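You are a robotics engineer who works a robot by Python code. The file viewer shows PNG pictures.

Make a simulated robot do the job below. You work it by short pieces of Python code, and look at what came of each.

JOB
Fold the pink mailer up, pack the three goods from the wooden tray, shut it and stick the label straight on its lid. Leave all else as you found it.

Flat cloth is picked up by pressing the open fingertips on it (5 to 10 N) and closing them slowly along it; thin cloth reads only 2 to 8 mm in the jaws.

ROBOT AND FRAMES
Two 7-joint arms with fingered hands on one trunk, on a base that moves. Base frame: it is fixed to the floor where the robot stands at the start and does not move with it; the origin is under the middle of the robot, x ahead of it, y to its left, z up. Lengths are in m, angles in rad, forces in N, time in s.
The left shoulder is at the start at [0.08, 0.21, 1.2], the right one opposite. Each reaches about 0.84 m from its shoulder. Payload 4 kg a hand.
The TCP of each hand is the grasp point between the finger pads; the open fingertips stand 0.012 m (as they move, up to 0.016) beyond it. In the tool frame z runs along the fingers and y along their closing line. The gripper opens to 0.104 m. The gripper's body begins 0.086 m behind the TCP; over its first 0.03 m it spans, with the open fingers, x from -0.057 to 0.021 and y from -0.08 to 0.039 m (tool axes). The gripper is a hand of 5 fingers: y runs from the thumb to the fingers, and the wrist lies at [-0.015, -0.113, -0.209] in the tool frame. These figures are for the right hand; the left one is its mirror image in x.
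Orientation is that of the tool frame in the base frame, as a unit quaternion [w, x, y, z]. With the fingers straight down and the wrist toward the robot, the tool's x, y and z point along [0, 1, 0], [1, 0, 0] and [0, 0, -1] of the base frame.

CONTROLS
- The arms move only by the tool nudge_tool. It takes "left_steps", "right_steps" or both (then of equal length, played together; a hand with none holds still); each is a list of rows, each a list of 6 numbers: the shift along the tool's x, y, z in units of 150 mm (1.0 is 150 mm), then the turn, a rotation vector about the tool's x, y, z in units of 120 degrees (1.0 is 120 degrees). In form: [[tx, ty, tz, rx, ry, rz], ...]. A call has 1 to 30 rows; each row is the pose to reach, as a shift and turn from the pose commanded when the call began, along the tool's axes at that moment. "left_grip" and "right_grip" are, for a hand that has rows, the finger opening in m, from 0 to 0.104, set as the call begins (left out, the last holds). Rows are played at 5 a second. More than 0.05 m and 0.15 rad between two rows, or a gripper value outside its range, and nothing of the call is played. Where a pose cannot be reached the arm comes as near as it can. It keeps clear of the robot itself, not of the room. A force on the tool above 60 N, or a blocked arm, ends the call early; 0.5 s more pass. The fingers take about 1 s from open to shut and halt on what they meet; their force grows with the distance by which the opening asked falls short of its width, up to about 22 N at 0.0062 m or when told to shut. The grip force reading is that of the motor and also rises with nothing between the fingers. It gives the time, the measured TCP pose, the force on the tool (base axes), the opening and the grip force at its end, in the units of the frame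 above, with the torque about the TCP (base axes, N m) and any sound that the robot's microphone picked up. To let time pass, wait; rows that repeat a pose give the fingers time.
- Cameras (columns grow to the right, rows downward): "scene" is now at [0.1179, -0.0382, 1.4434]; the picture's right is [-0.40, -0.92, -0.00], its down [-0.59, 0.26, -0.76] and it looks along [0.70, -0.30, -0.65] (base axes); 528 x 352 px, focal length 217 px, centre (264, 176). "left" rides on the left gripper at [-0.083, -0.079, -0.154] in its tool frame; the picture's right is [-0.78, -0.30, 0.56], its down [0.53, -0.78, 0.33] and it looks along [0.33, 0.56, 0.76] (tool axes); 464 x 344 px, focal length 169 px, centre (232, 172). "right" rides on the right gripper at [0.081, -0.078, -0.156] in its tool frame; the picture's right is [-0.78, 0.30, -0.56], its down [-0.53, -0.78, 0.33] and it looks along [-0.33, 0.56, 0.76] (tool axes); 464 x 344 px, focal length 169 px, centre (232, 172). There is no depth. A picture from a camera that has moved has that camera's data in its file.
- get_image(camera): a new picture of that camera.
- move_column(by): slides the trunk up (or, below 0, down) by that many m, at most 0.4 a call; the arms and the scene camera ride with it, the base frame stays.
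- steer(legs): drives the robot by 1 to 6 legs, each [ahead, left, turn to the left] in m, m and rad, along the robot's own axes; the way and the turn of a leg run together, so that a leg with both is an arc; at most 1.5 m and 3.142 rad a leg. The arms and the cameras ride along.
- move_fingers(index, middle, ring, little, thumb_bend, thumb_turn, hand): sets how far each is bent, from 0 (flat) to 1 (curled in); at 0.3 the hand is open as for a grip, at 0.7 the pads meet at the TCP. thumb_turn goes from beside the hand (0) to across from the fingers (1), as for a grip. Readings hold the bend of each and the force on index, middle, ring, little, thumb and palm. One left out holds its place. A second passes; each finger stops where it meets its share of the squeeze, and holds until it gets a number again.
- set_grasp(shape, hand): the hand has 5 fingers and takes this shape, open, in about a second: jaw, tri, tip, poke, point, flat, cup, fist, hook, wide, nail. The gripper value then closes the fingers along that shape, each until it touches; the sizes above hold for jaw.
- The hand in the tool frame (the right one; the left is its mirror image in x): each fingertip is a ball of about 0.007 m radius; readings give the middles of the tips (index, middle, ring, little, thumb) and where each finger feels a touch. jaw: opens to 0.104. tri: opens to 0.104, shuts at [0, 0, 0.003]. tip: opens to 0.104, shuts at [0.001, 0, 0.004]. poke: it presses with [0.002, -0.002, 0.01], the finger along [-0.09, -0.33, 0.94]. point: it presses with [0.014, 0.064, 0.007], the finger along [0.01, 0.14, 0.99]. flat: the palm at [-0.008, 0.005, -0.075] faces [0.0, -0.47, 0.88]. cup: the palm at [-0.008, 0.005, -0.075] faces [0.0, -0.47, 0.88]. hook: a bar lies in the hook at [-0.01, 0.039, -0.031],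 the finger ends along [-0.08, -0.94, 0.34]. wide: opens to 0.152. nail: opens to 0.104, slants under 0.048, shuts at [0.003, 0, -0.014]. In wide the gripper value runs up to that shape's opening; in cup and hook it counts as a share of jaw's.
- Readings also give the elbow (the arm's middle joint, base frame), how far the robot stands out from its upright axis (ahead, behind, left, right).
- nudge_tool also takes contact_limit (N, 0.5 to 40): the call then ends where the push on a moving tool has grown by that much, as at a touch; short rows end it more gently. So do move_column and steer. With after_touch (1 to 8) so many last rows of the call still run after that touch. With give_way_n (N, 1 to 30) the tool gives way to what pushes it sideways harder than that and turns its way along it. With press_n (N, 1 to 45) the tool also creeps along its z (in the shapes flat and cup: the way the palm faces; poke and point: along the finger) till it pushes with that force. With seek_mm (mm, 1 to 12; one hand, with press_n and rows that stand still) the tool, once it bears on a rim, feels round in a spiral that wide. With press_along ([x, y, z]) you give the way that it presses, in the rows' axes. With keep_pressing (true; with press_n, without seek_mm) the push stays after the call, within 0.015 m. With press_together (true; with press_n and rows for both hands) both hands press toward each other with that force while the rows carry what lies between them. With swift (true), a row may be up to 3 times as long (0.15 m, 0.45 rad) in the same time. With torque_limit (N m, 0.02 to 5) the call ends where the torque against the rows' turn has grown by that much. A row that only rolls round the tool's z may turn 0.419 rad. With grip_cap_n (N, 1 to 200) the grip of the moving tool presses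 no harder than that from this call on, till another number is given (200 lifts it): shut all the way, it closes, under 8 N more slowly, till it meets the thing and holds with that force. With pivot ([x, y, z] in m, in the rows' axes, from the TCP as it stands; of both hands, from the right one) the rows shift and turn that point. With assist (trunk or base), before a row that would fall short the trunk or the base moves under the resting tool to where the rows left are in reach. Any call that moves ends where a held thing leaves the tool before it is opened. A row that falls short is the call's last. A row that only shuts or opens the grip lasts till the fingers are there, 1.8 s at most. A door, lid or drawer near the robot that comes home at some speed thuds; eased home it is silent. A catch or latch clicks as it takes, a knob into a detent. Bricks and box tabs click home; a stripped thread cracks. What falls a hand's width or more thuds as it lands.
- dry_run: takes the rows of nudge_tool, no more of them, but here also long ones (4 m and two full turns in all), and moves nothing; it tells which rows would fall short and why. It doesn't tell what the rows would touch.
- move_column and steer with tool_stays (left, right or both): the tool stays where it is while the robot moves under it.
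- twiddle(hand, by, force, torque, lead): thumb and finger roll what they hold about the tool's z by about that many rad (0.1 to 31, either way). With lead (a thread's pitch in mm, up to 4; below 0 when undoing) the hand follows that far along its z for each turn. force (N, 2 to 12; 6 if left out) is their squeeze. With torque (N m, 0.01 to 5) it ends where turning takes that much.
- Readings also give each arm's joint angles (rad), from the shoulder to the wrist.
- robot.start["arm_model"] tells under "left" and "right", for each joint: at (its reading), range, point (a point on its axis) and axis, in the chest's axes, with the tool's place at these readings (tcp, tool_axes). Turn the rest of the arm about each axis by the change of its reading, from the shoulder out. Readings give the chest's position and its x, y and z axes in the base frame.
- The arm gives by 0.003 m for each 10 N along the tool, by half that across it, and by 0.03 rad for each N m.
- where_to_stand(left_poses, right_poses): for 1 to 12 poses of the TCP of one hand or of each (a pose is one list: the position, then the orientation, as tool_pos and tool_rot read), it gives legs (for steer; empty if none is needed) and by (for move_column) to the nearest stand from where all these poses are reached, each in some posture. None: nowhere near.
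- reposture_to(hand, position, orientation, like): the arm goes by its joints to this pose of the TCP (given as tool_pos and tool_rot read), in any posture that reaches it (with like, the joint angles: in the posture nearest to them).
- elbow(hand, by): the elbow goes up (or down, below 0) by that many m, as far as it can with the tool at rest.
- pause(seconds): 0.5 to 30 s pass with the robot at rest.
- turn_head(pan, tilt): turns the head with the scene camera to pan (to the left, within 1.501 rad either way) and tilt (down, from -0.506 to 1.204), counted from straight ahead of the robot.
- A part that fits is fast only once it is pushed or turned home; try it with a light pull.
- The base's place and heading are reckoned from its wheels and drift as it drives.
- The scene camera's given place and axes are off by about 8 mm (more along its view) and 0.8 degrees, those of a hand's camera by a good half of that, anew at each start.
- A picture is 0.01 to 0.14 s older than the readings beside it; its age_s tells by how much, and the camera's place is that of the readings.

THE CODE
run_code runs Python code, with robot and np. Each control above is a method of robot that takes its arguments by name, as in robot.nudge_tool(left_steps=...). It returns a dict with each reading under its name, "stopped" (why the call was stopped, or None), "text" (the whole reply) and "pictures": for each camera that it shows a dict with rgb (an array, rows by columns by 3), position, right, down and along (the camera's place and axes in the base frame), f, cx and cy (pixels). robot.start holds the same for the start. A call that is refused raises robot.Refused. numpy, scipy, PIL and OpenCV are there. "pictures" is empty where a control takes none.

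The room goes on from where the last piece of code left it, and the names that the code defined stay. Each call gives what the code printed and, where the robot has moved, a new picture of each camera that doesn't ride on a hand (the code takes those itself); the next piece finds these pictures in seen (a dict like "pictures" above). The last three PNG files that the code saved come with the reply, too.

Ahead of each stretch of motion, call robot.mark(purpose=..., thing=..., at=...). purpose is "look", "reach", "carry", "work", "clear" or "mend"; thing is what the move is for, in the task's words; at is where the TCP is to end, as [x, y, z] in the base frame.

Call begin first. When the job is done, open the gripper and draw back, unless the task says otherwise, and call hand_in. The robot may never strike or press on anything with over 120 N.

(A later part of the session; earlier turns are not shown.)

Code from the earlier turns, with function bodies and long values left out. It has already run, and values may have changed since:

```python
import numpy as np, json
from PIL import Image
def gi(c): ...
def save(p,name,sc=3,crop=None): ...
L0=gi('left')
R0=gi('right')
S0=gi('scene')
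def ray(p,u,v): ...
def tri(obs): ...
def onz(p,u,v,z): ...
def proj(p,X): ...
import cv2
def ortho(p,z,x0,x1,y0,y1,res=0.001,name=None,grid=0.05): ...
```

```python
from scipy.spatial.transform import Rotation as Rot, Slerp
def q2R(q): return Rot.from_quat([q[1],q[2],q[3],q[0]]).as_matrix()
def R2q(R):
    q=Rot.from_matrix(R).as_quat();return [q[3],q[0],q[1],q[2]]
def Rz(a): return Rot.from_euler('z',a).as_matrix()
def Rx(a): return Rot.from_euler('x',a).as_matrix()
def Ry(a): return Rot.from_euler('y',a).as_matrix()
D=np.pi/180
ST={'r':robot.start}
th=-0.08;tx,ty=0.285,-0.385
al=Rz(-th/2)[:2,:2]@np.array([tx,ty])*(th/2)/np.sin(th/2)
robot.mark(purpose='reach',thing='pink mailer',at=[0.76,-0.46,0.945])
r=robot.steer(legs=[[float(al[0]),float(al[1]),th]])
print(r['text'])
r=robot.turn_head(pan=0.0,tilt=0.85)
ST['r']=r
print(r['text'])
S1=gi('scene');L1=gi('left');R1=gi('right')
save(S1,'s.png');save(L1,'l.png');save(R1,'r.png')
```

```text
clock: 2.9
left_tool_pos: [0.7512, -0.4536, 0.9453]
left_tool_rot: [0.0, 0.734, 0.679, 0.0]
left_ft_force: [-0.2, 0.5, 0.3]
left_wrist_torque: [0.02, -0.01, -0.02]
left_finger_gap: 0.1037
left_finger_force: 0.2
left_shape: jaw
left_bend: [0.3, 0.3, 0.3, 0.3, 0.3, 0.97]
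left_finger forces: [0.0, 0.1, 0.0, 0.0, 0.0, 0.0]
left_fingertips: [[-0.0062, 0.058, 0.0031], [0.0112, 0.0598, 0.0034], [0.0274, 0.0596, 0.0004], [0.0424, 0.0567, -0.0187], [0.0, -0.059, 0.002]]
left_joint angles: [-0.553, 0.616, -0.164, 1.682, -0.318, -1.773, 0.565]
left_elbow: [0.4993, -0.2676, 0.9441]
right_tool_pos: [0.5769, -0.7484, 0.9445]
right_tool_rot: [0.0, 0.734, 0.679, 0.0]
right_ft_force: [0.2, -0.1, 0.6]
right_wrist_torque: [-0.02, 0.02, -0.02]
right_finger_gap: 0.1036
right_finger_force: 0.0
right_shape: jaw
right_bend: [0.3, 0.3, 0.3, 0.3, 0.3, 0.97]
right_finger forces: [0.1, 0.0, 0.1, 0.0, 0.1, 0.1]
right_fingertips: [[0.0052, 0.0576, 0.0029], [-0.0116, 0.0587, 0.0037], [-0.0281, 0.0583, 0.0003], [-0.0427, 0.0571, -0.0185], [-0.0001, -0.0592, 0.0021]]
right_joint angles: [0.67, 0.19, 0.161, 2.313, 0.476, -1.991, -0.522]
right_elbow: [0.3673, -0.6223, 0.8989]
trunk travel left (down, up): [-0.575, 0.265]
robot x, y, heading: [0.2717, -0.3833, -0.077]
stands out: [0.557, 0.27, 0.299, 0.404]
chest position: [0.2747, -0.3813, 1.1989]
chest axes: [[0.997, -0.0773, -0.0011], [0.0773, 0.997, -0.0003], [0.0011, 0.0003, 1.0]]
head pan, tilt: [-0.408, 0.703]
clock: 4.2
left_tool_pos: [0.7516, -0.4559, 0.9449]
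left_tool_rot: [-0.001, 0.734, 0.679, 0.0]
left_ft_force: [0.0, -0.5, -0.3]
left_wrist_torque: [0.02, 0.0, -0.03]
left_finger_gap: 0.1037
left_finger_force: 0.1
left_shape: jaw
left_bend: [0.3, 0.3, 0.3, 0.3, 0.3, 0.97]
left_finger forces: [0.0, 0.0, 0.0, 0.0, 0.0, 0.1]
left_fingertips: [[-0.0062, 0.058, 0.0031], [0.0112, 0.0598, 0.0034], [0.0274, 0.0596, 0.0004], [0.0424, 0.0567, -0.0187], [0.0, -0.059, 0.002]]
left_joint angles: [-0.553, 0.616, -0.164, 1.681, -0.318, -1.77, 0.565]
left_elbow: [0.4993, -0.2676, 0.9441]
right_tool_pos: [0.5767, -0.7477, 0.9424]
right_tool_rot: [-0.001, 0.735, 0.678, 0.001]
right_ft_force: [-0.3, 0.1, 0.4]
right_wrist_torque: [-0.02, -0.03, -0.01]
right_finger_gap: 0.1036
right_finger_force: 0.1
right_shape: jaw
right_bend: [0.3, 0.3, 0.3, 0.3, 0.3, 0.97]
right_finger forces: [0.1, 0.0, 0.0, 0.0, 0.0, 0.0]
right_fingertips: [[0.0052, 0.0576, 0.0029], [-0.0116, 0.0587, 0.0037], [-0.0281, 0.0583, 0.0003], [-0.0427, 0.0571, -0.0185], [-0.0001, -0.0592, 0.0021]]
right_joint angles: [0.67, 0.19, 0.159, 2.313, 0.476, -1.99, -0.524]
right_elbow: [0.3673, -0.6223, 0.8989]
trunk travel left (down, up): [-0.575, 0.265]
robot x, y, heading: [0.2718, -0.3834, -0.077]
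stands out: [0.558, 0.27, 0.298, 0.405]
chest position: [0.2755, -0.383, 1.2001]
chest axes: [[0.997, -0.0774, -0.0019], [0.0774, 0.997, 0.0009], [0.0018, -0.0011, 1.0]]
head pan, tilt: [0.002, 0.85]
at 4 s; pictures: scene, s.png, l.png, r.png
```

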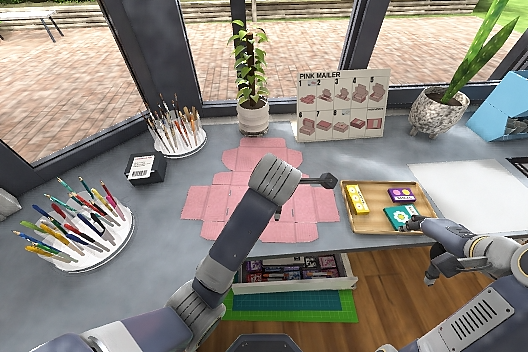

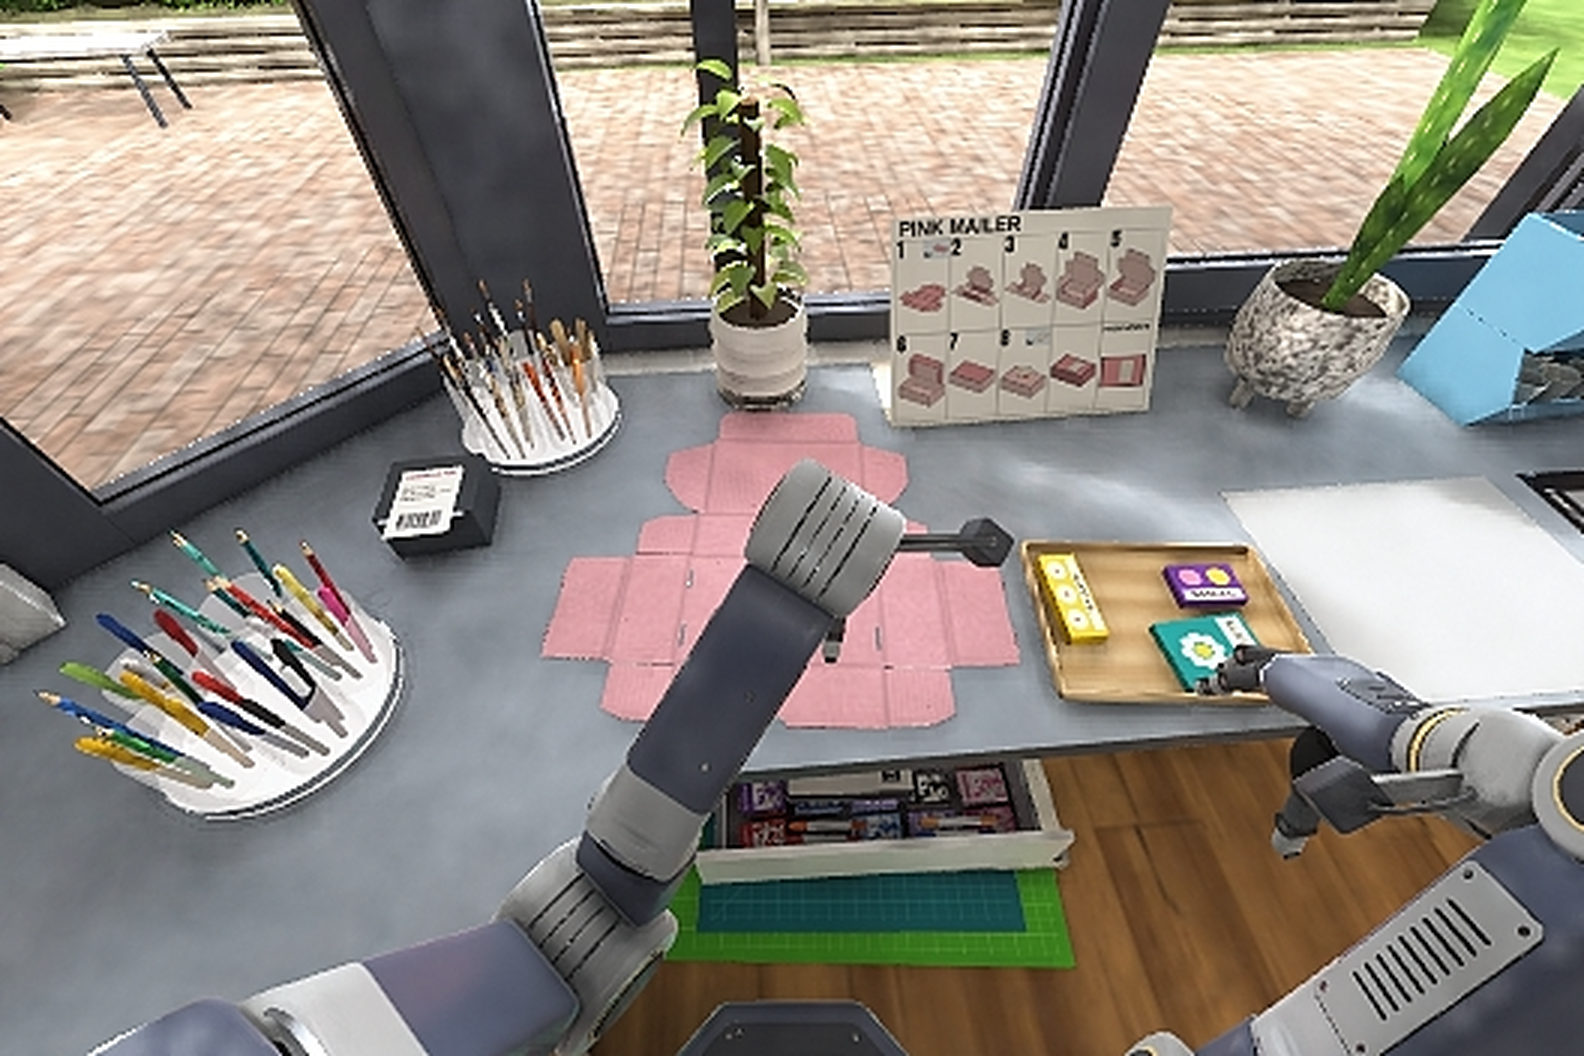

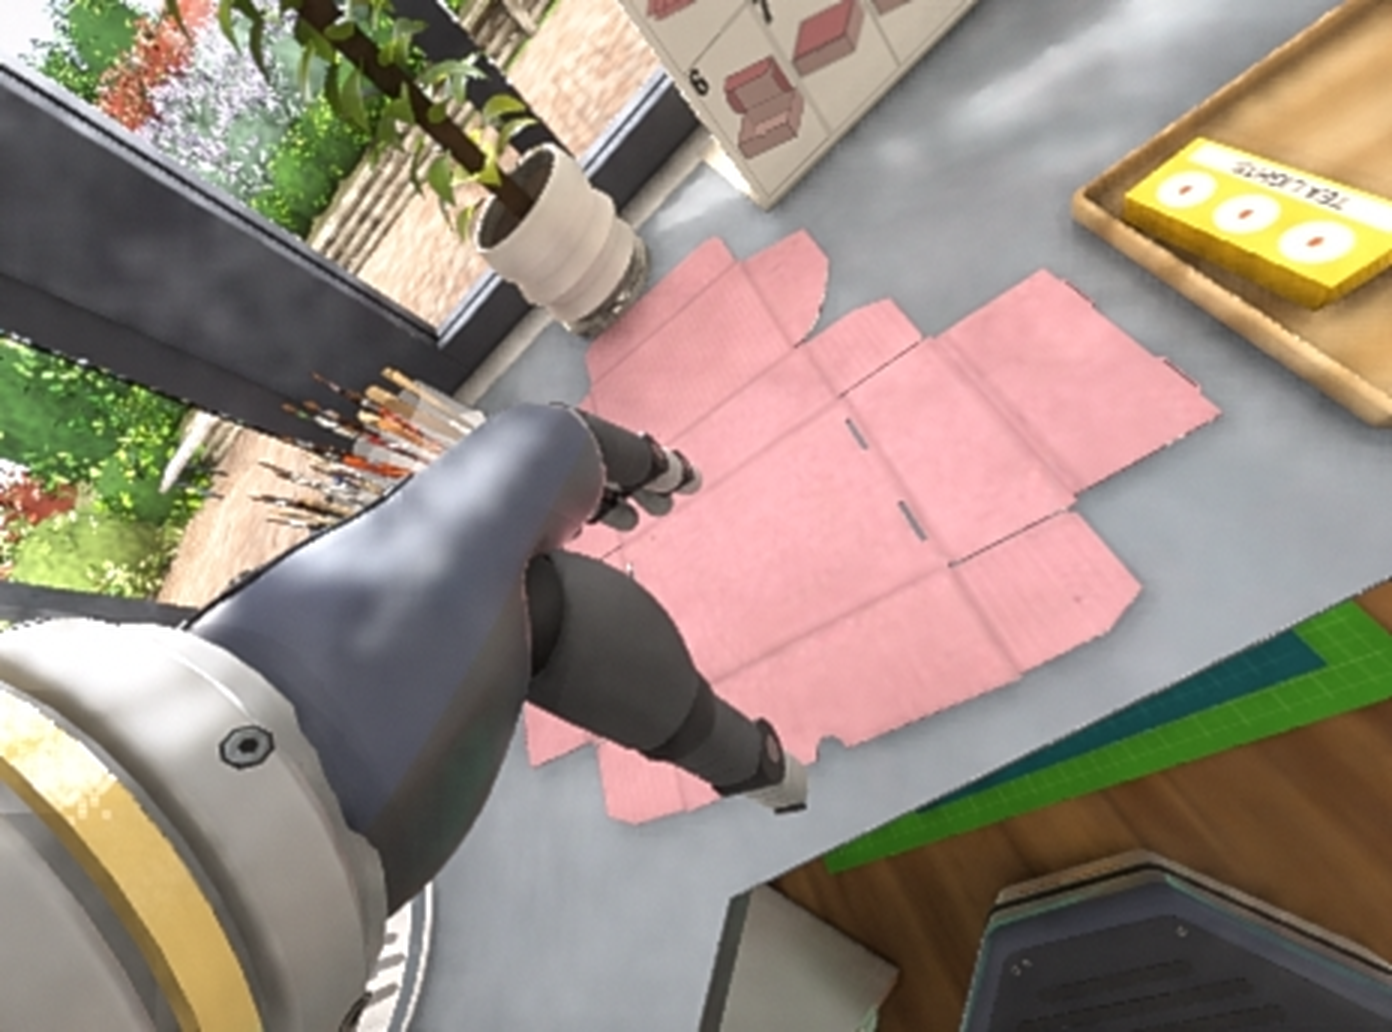

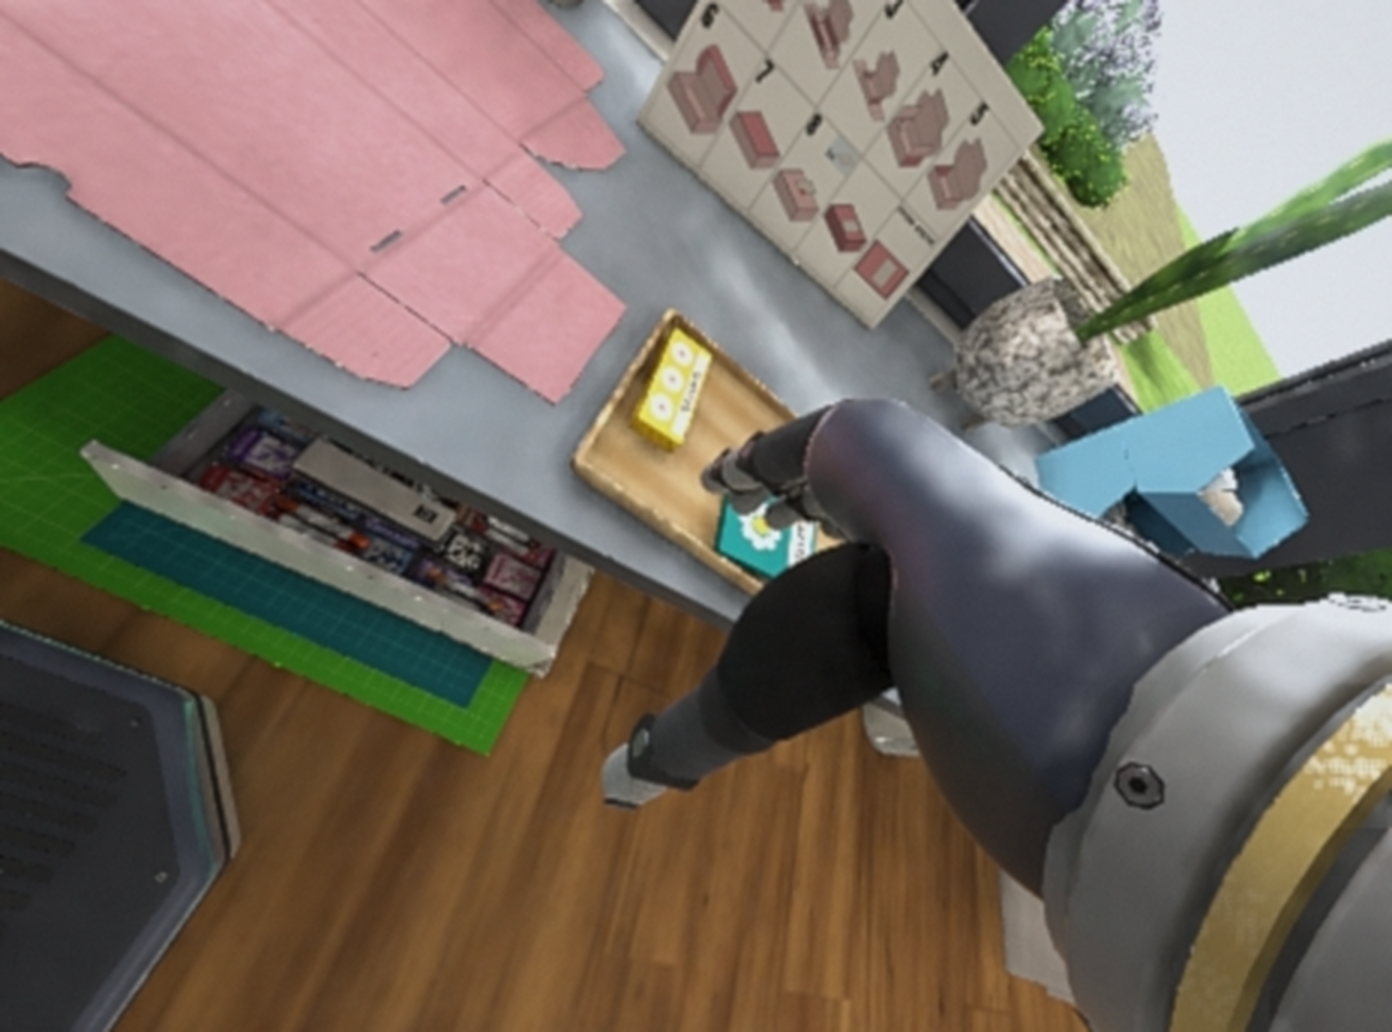

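```python
def gavg(c,n=8):
    ps=[gi(c) for _ in range(n)]
    p=dict(ps[-1]);p['rgb']=np.clip(np.mean([q['rgb'].astype(float) for q in ps],0)+0.5,0,255).astype(np.uint8)
    return p
S1=gavg('scene');L1=gavg('left');R1=gavg('right')
save(S1,'c1.png',14,(294,66,394,146))
def warpquad(p,quad,W,H,name):
    M=cv2.getPerspectiveTransform(np.float32([[0,0],[W,0],[W,H],[0,H]]),np.float32(quad)-0.5)
    im=cv2.warpPerspective(p['rgb'],M,(W,H),flags=cv2.INTER_LANCZOS4|cv2.WARP_INVERSE_MAP)
    Image.fromarray(im).save(name)
warpquad(R1,np.array([[790,-170],[1045,130],[872,328],[638,120]])/3,1400,1000,'c2.png')
save(S1,'c3.png',16,(118,145,174,192))
```

```text
at 4 s; pictures: c1.png, c2.png, c3.png
```

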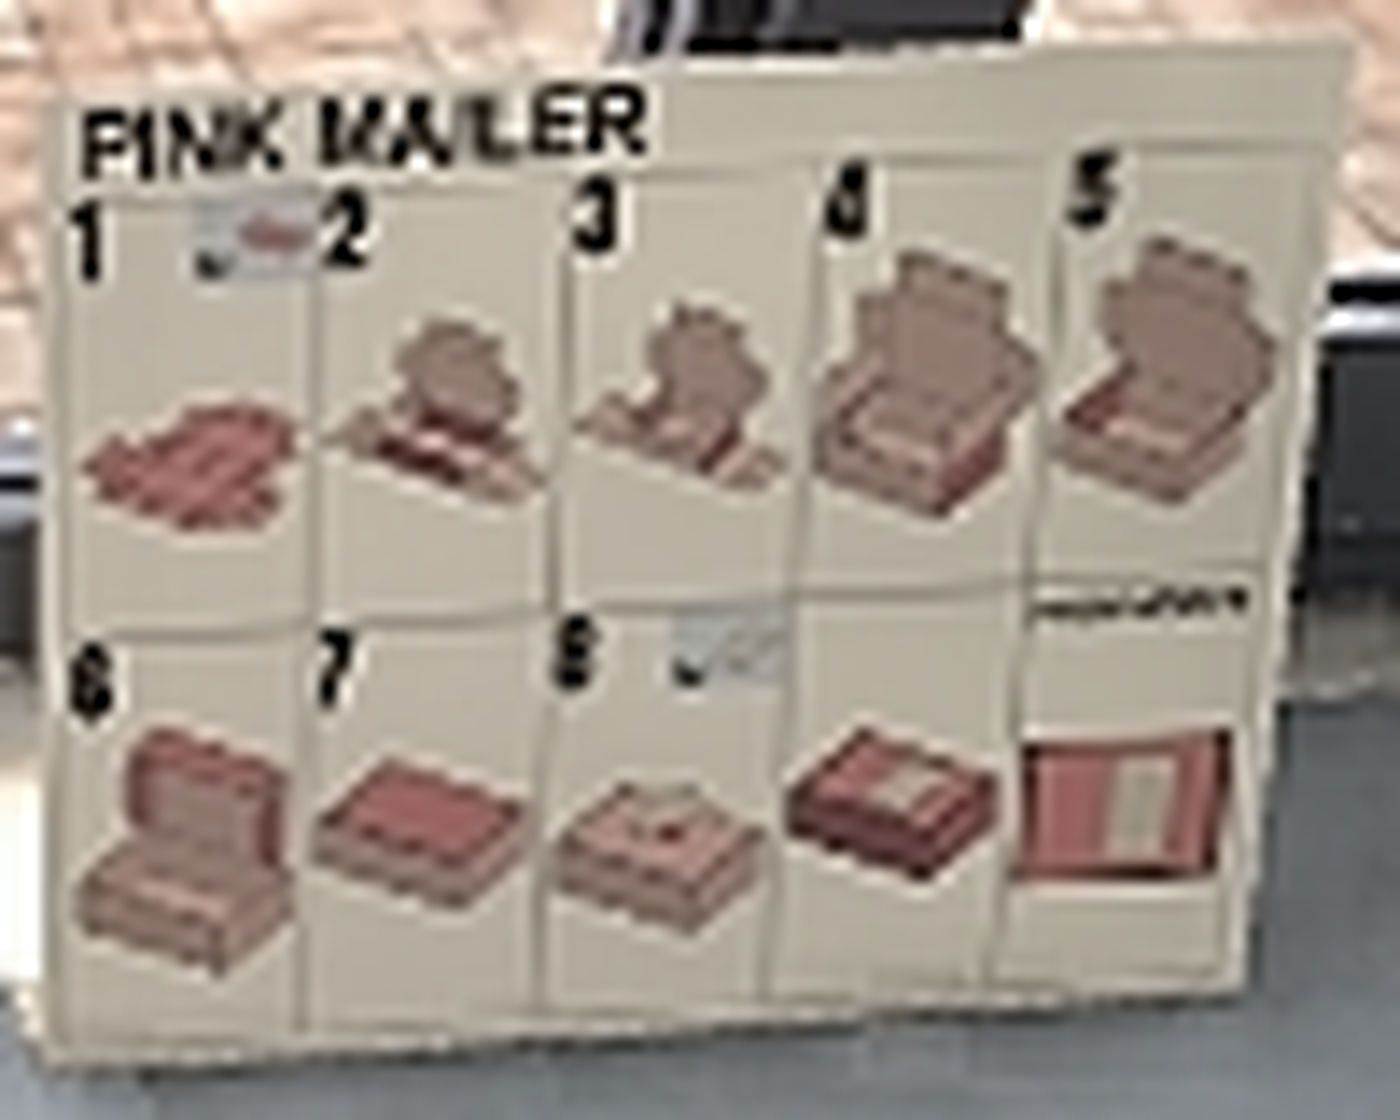

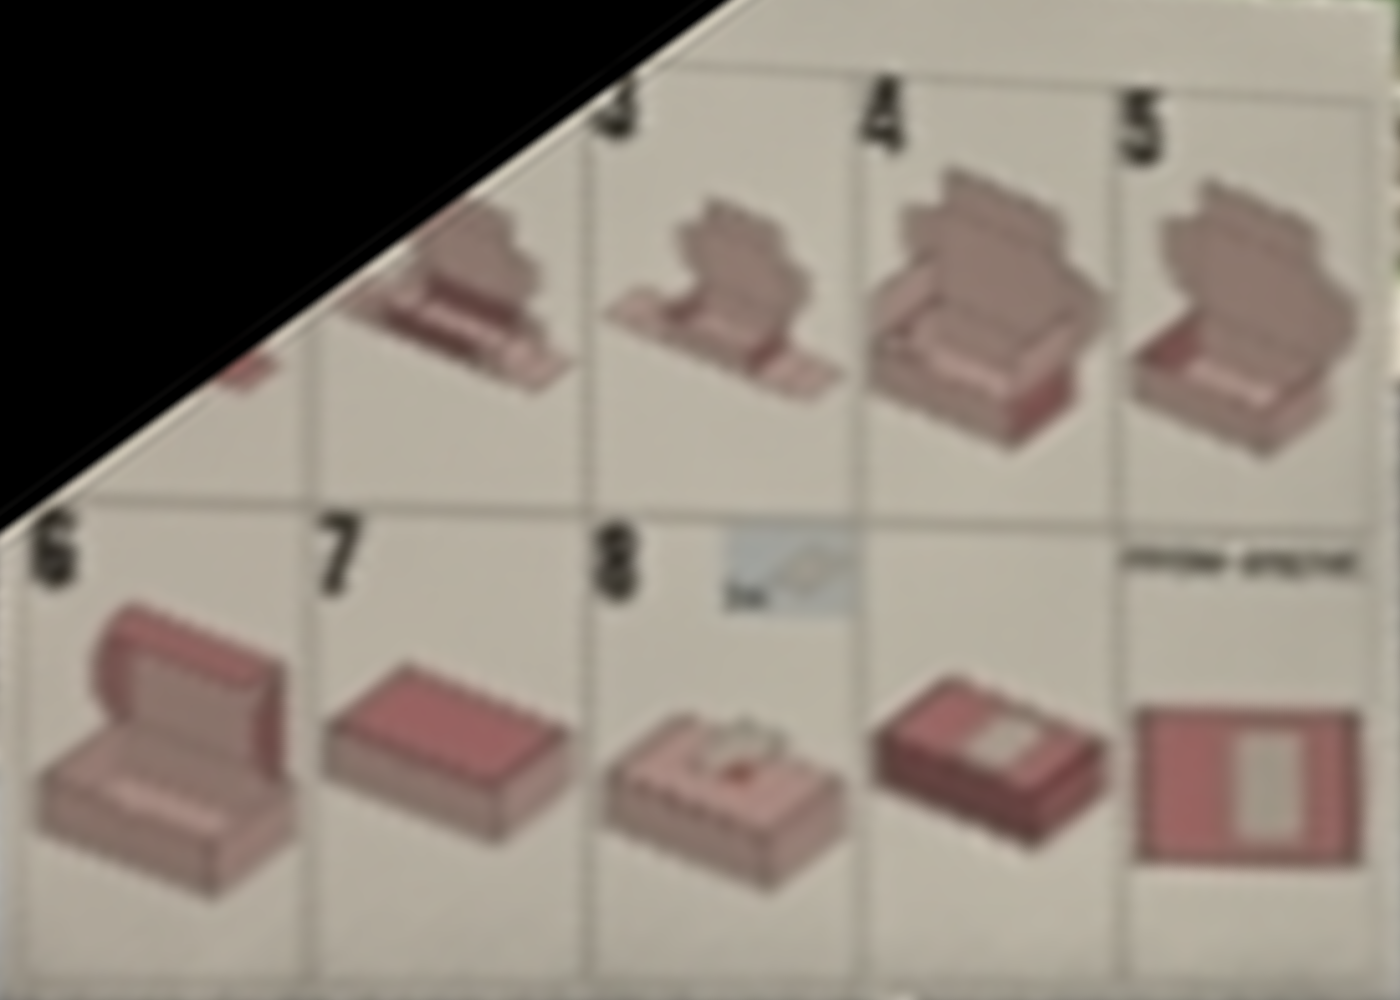

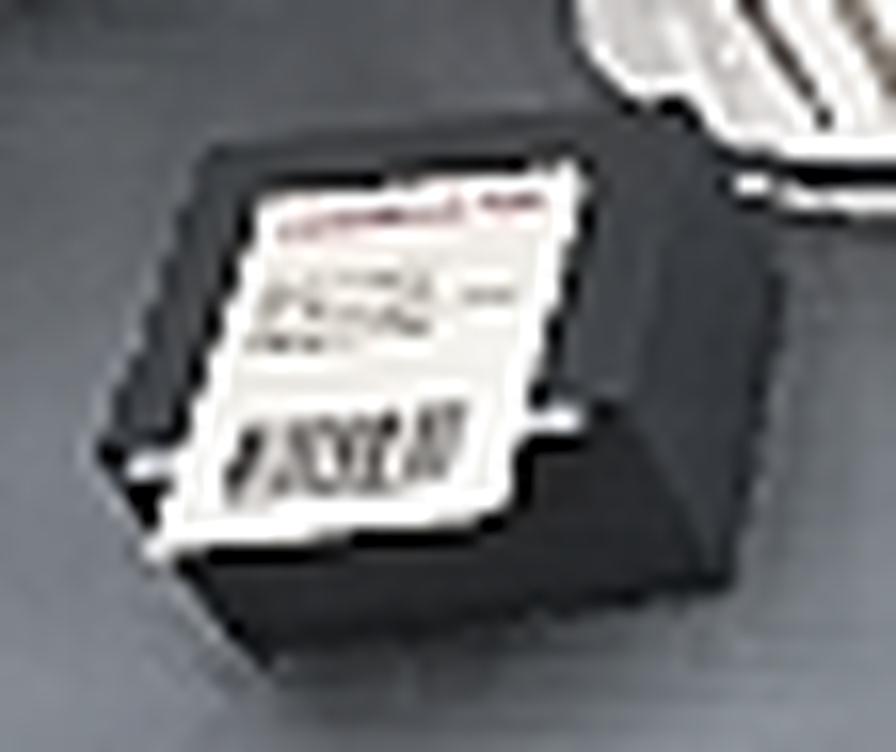

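```python
for p,n in ((S1,'o1.png'),(L1,'o2.png'),(R1,'o3.png')):
    ortho(p,0.77,0.6,1.25,-0.75,-0.07,res=0.0005,name=n,grid=0.05)
```

```text
at 4 s; pictures: o1.png, o2.png, o3.png
```

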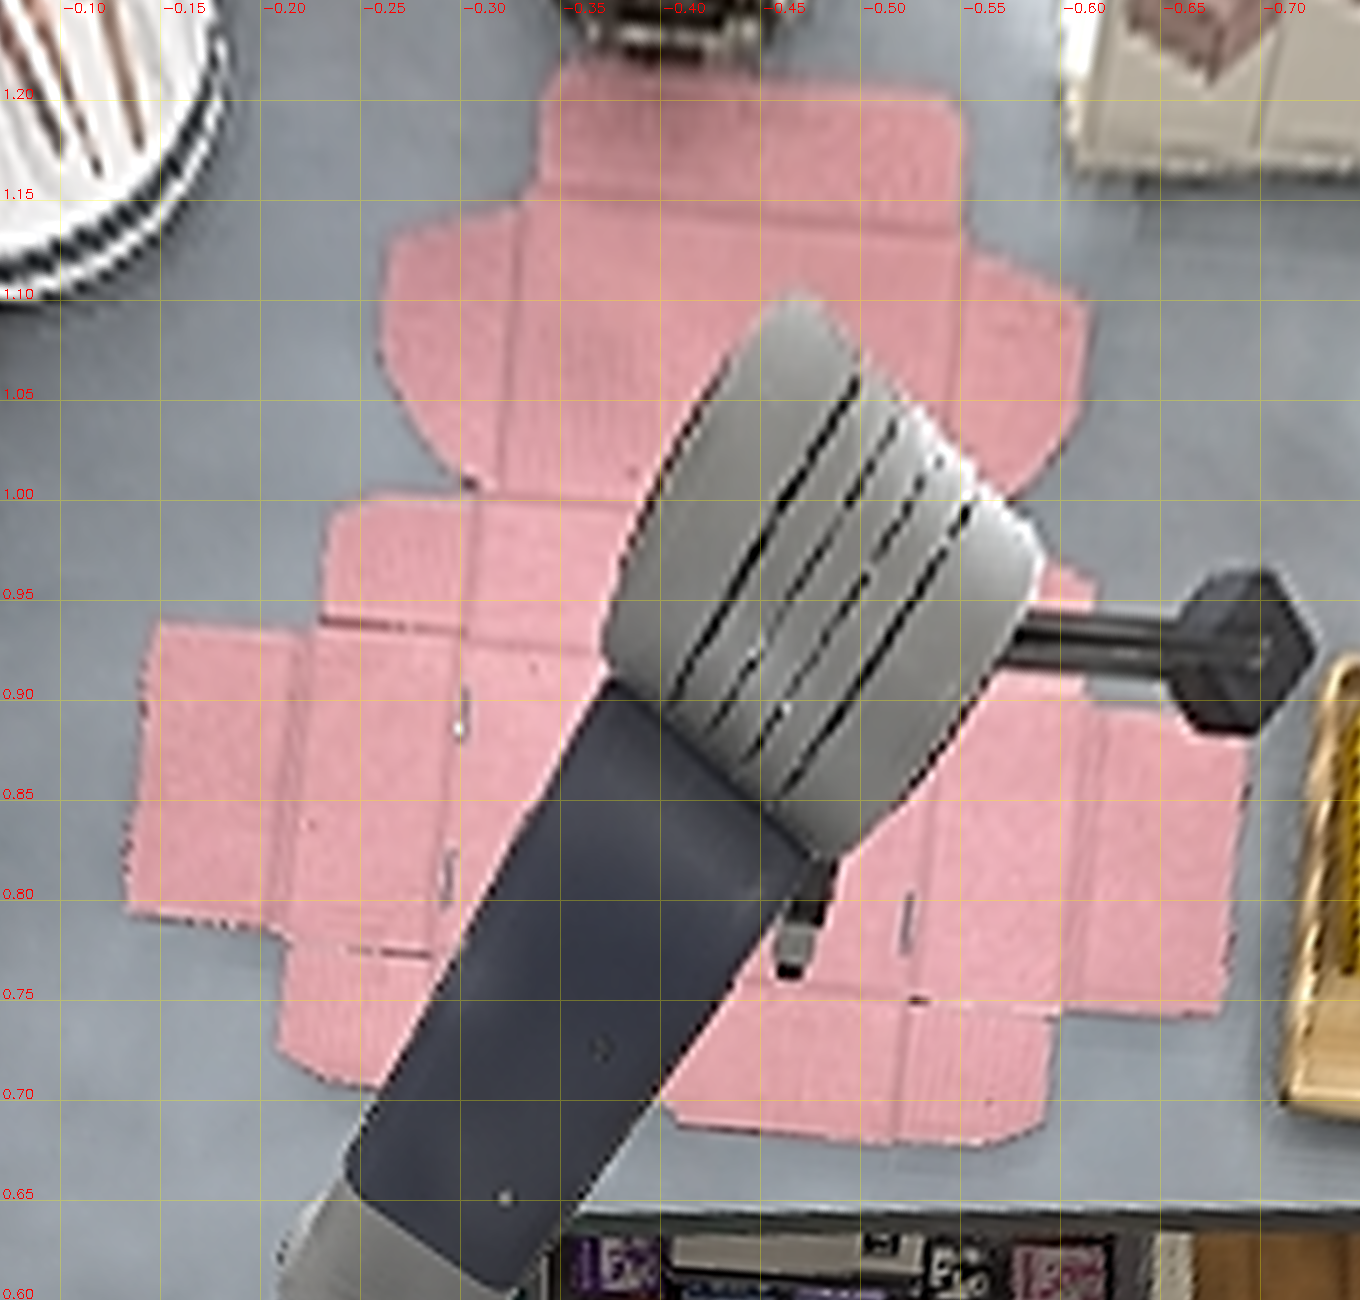

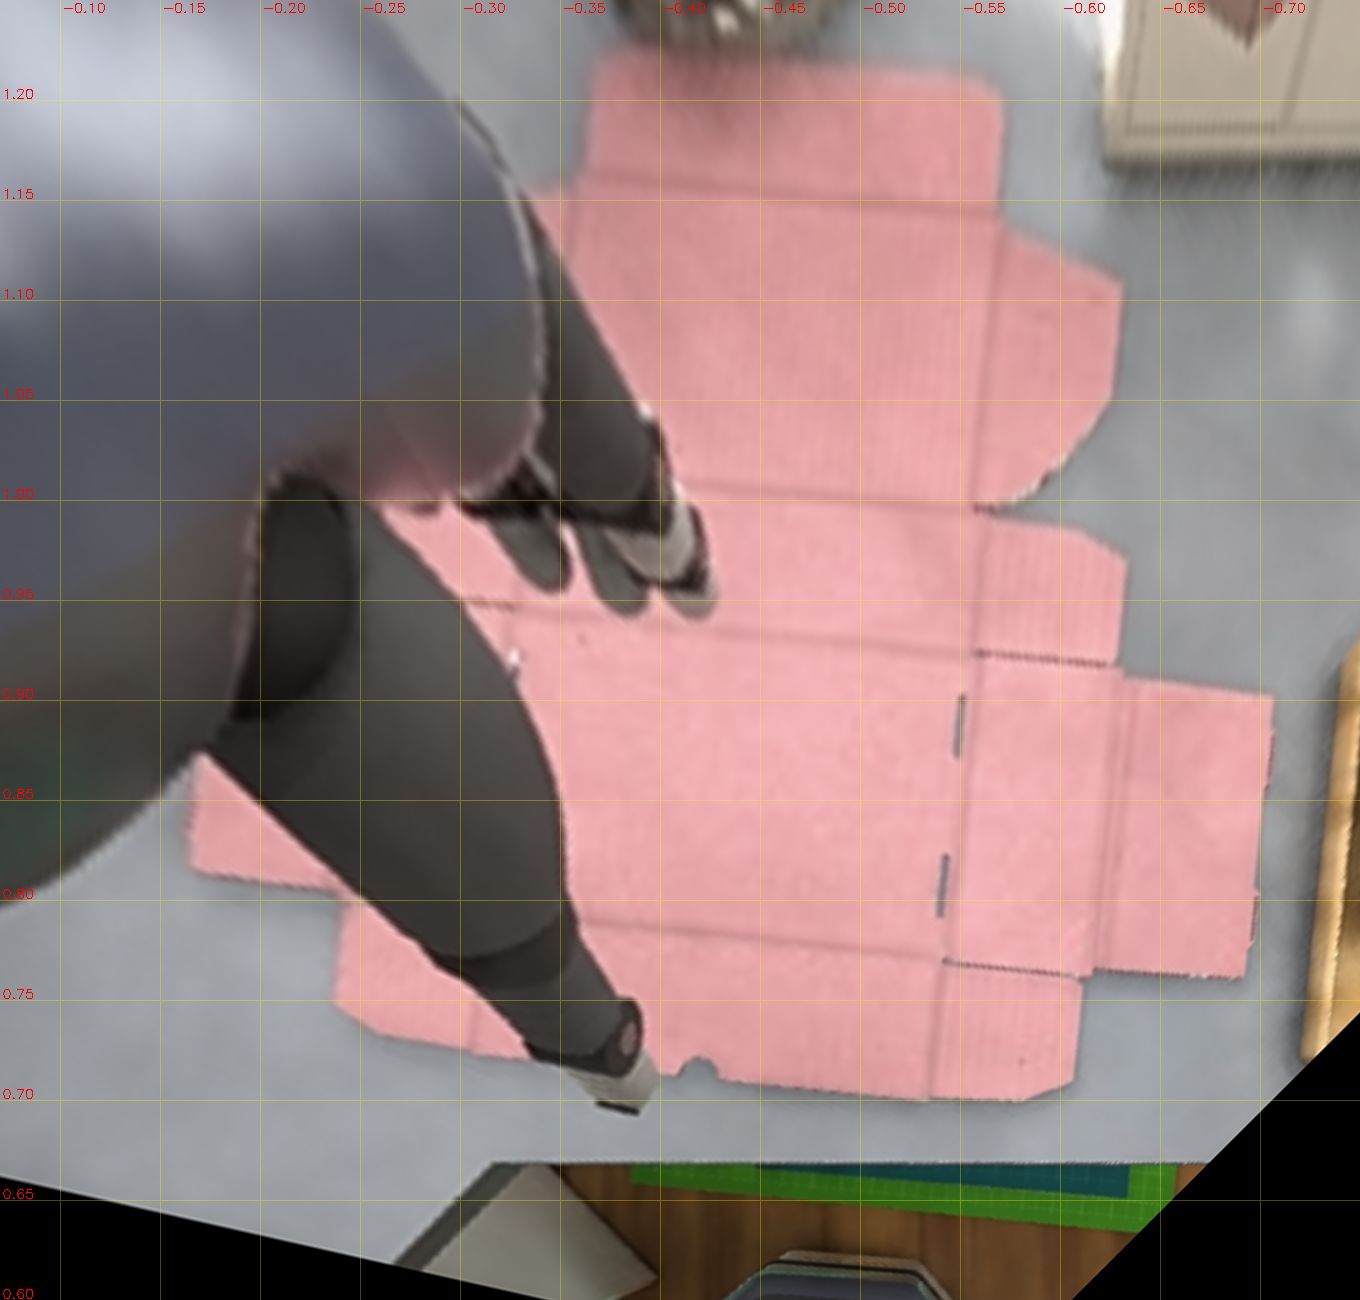

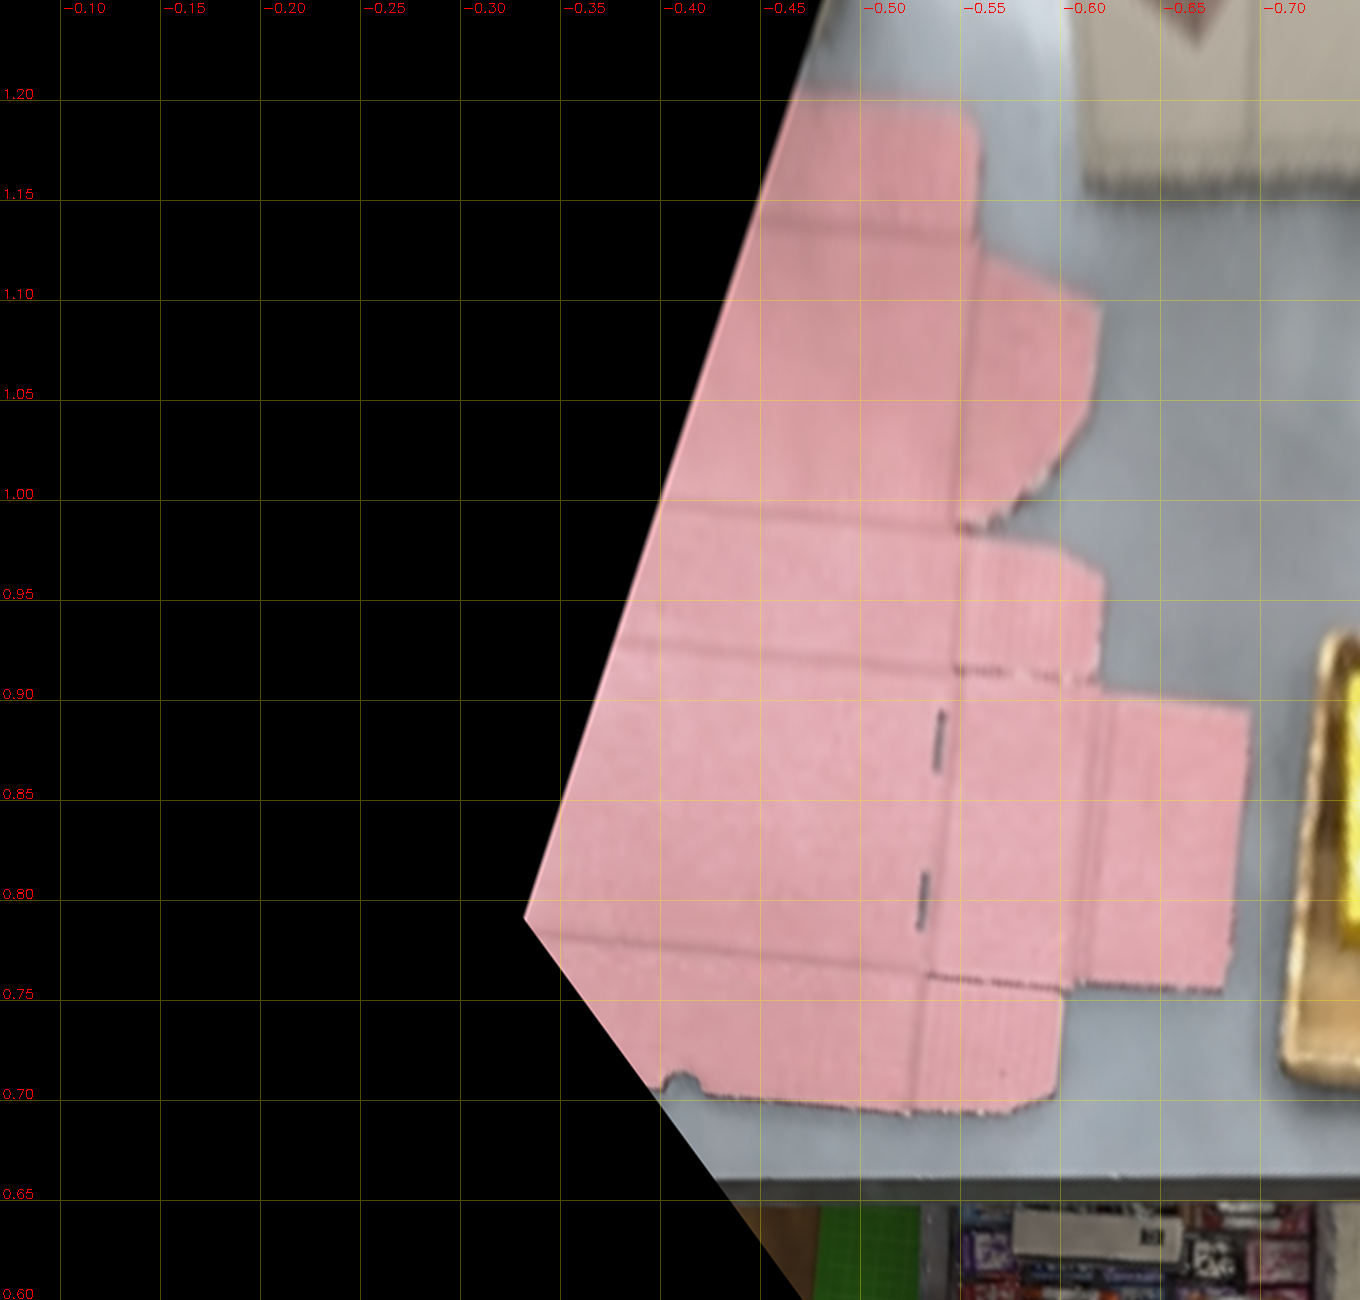

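```python
from scipy.optimize import least_squares
def o2px(p,c,r,z=0.77,x1=1.25,y1=-0.07,res=0.0005):
    return proj(p,[x1-r*res,y1-c*res,z])
# enhanced orthos w/o grid for picking
def enh(im,lo=120,hi=250):
    g=im.astype(float)
    return np.clip((g-lo)/(hi-lo)*255,0,255).astype(np.uint8)
save(L1,'c1.png',8,(260,60,420,240))
save(R1,'c2.png',8,(70,0,230,150))
save(L0,'c3.png',8,(235,0,425,110))
```

```text
at 4 s; pictures: c1.png, c2.png, c3.png
```

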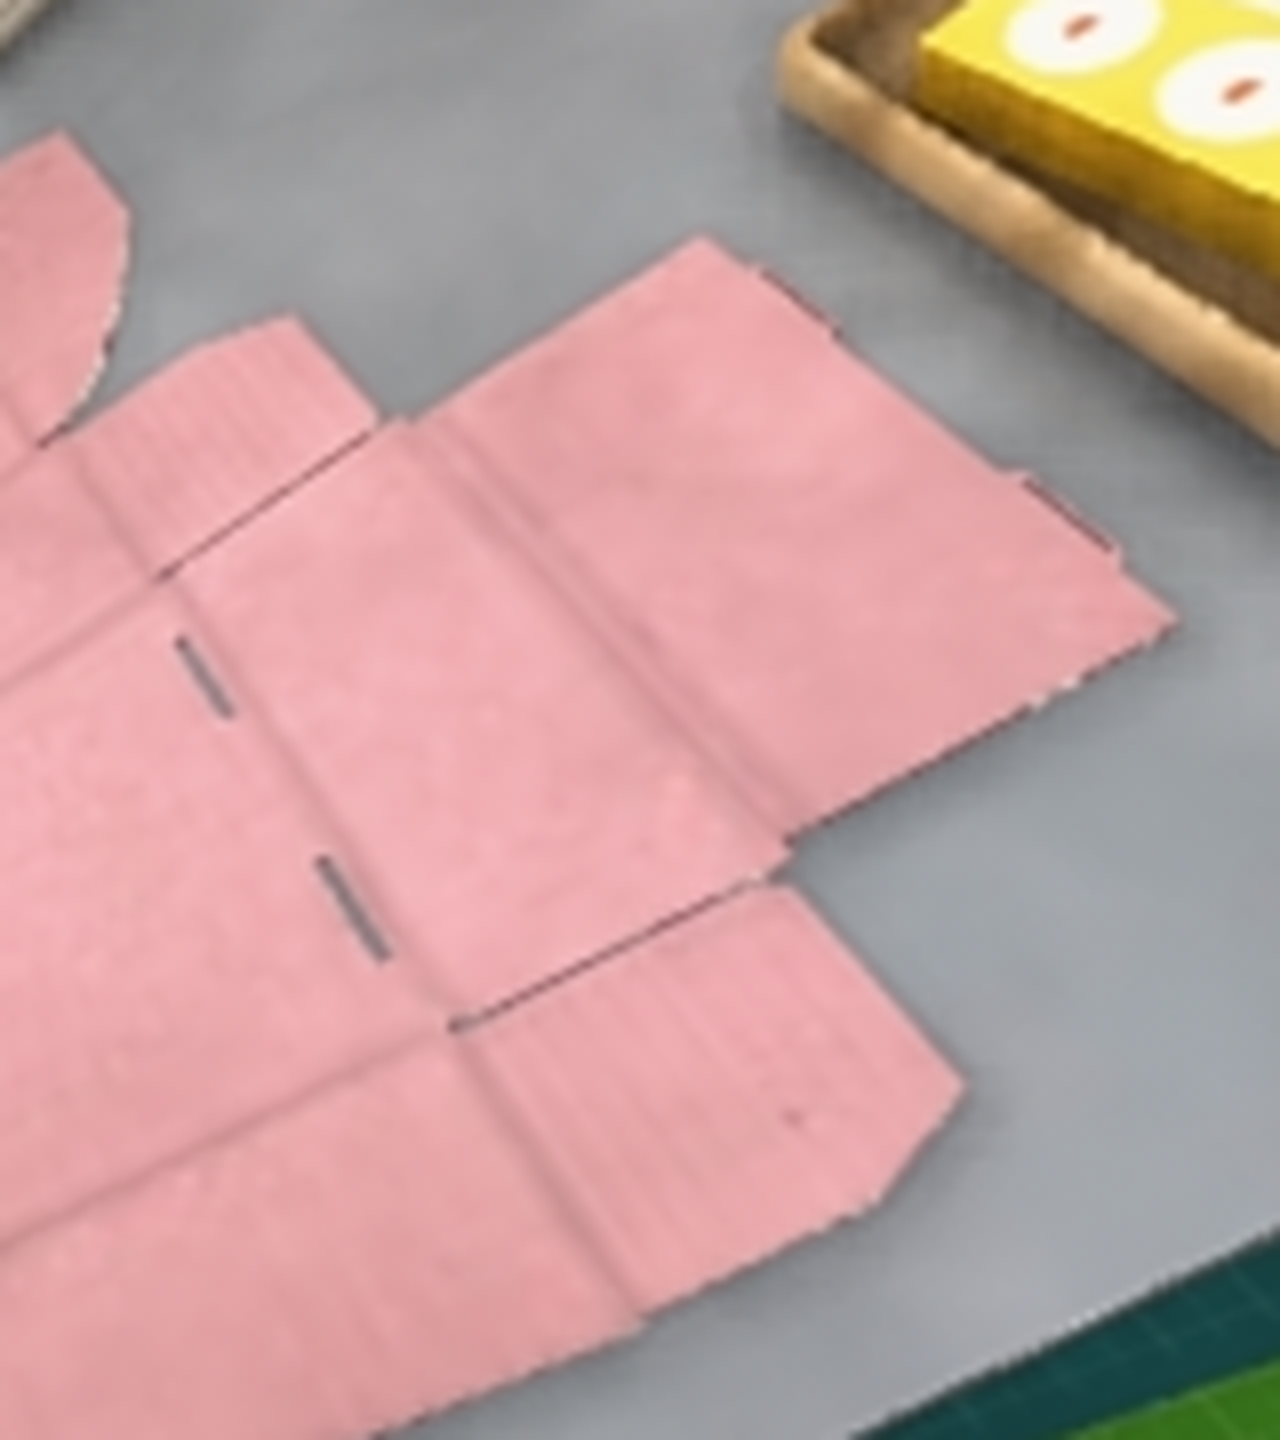

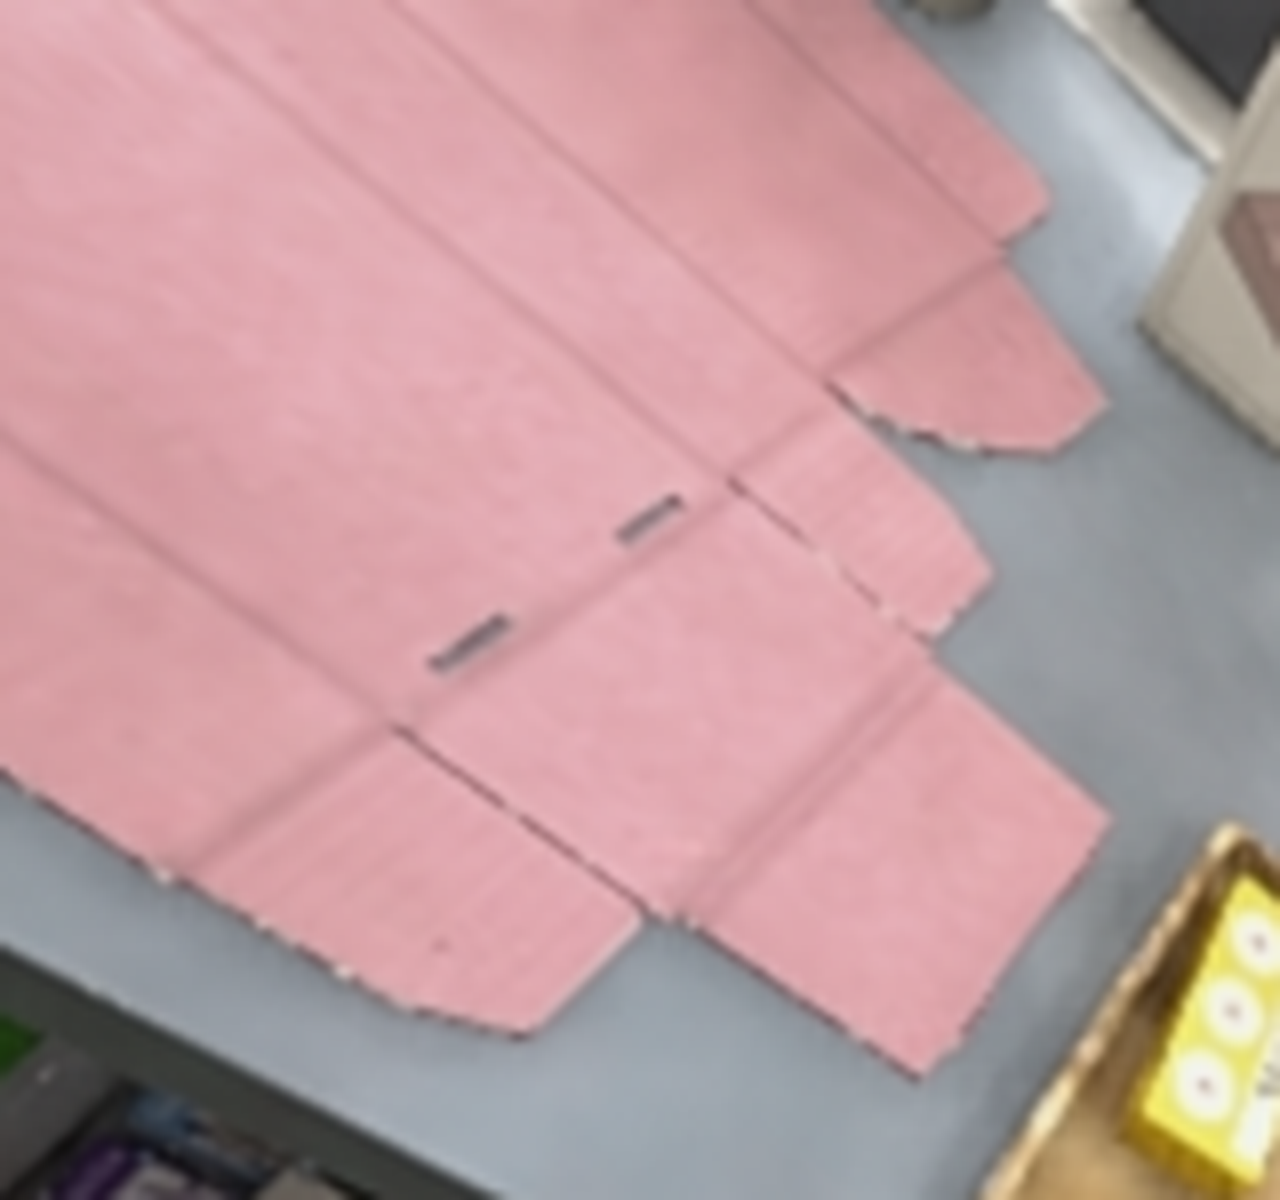

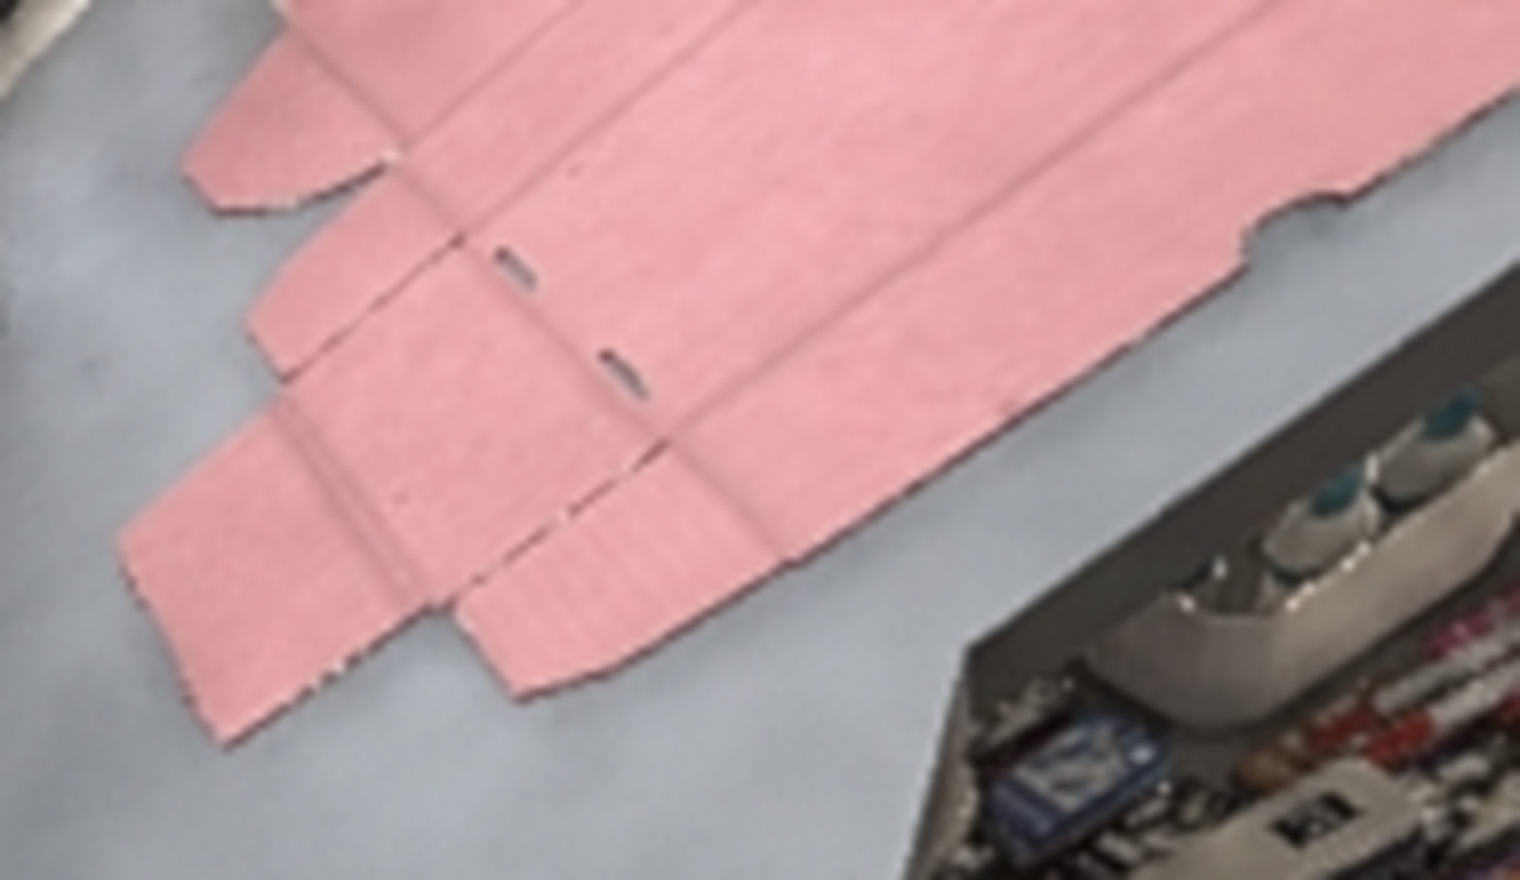

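```python
save(S1,'c1.png',8,(175,130,345,250))
save(S0,'c2.png',11,(208,128,338,210))
save(R0,'c3.png',10,(188,28,318,145))
```

```text
at 4 s; pictures: c1.png, c2.png, c3.png
```

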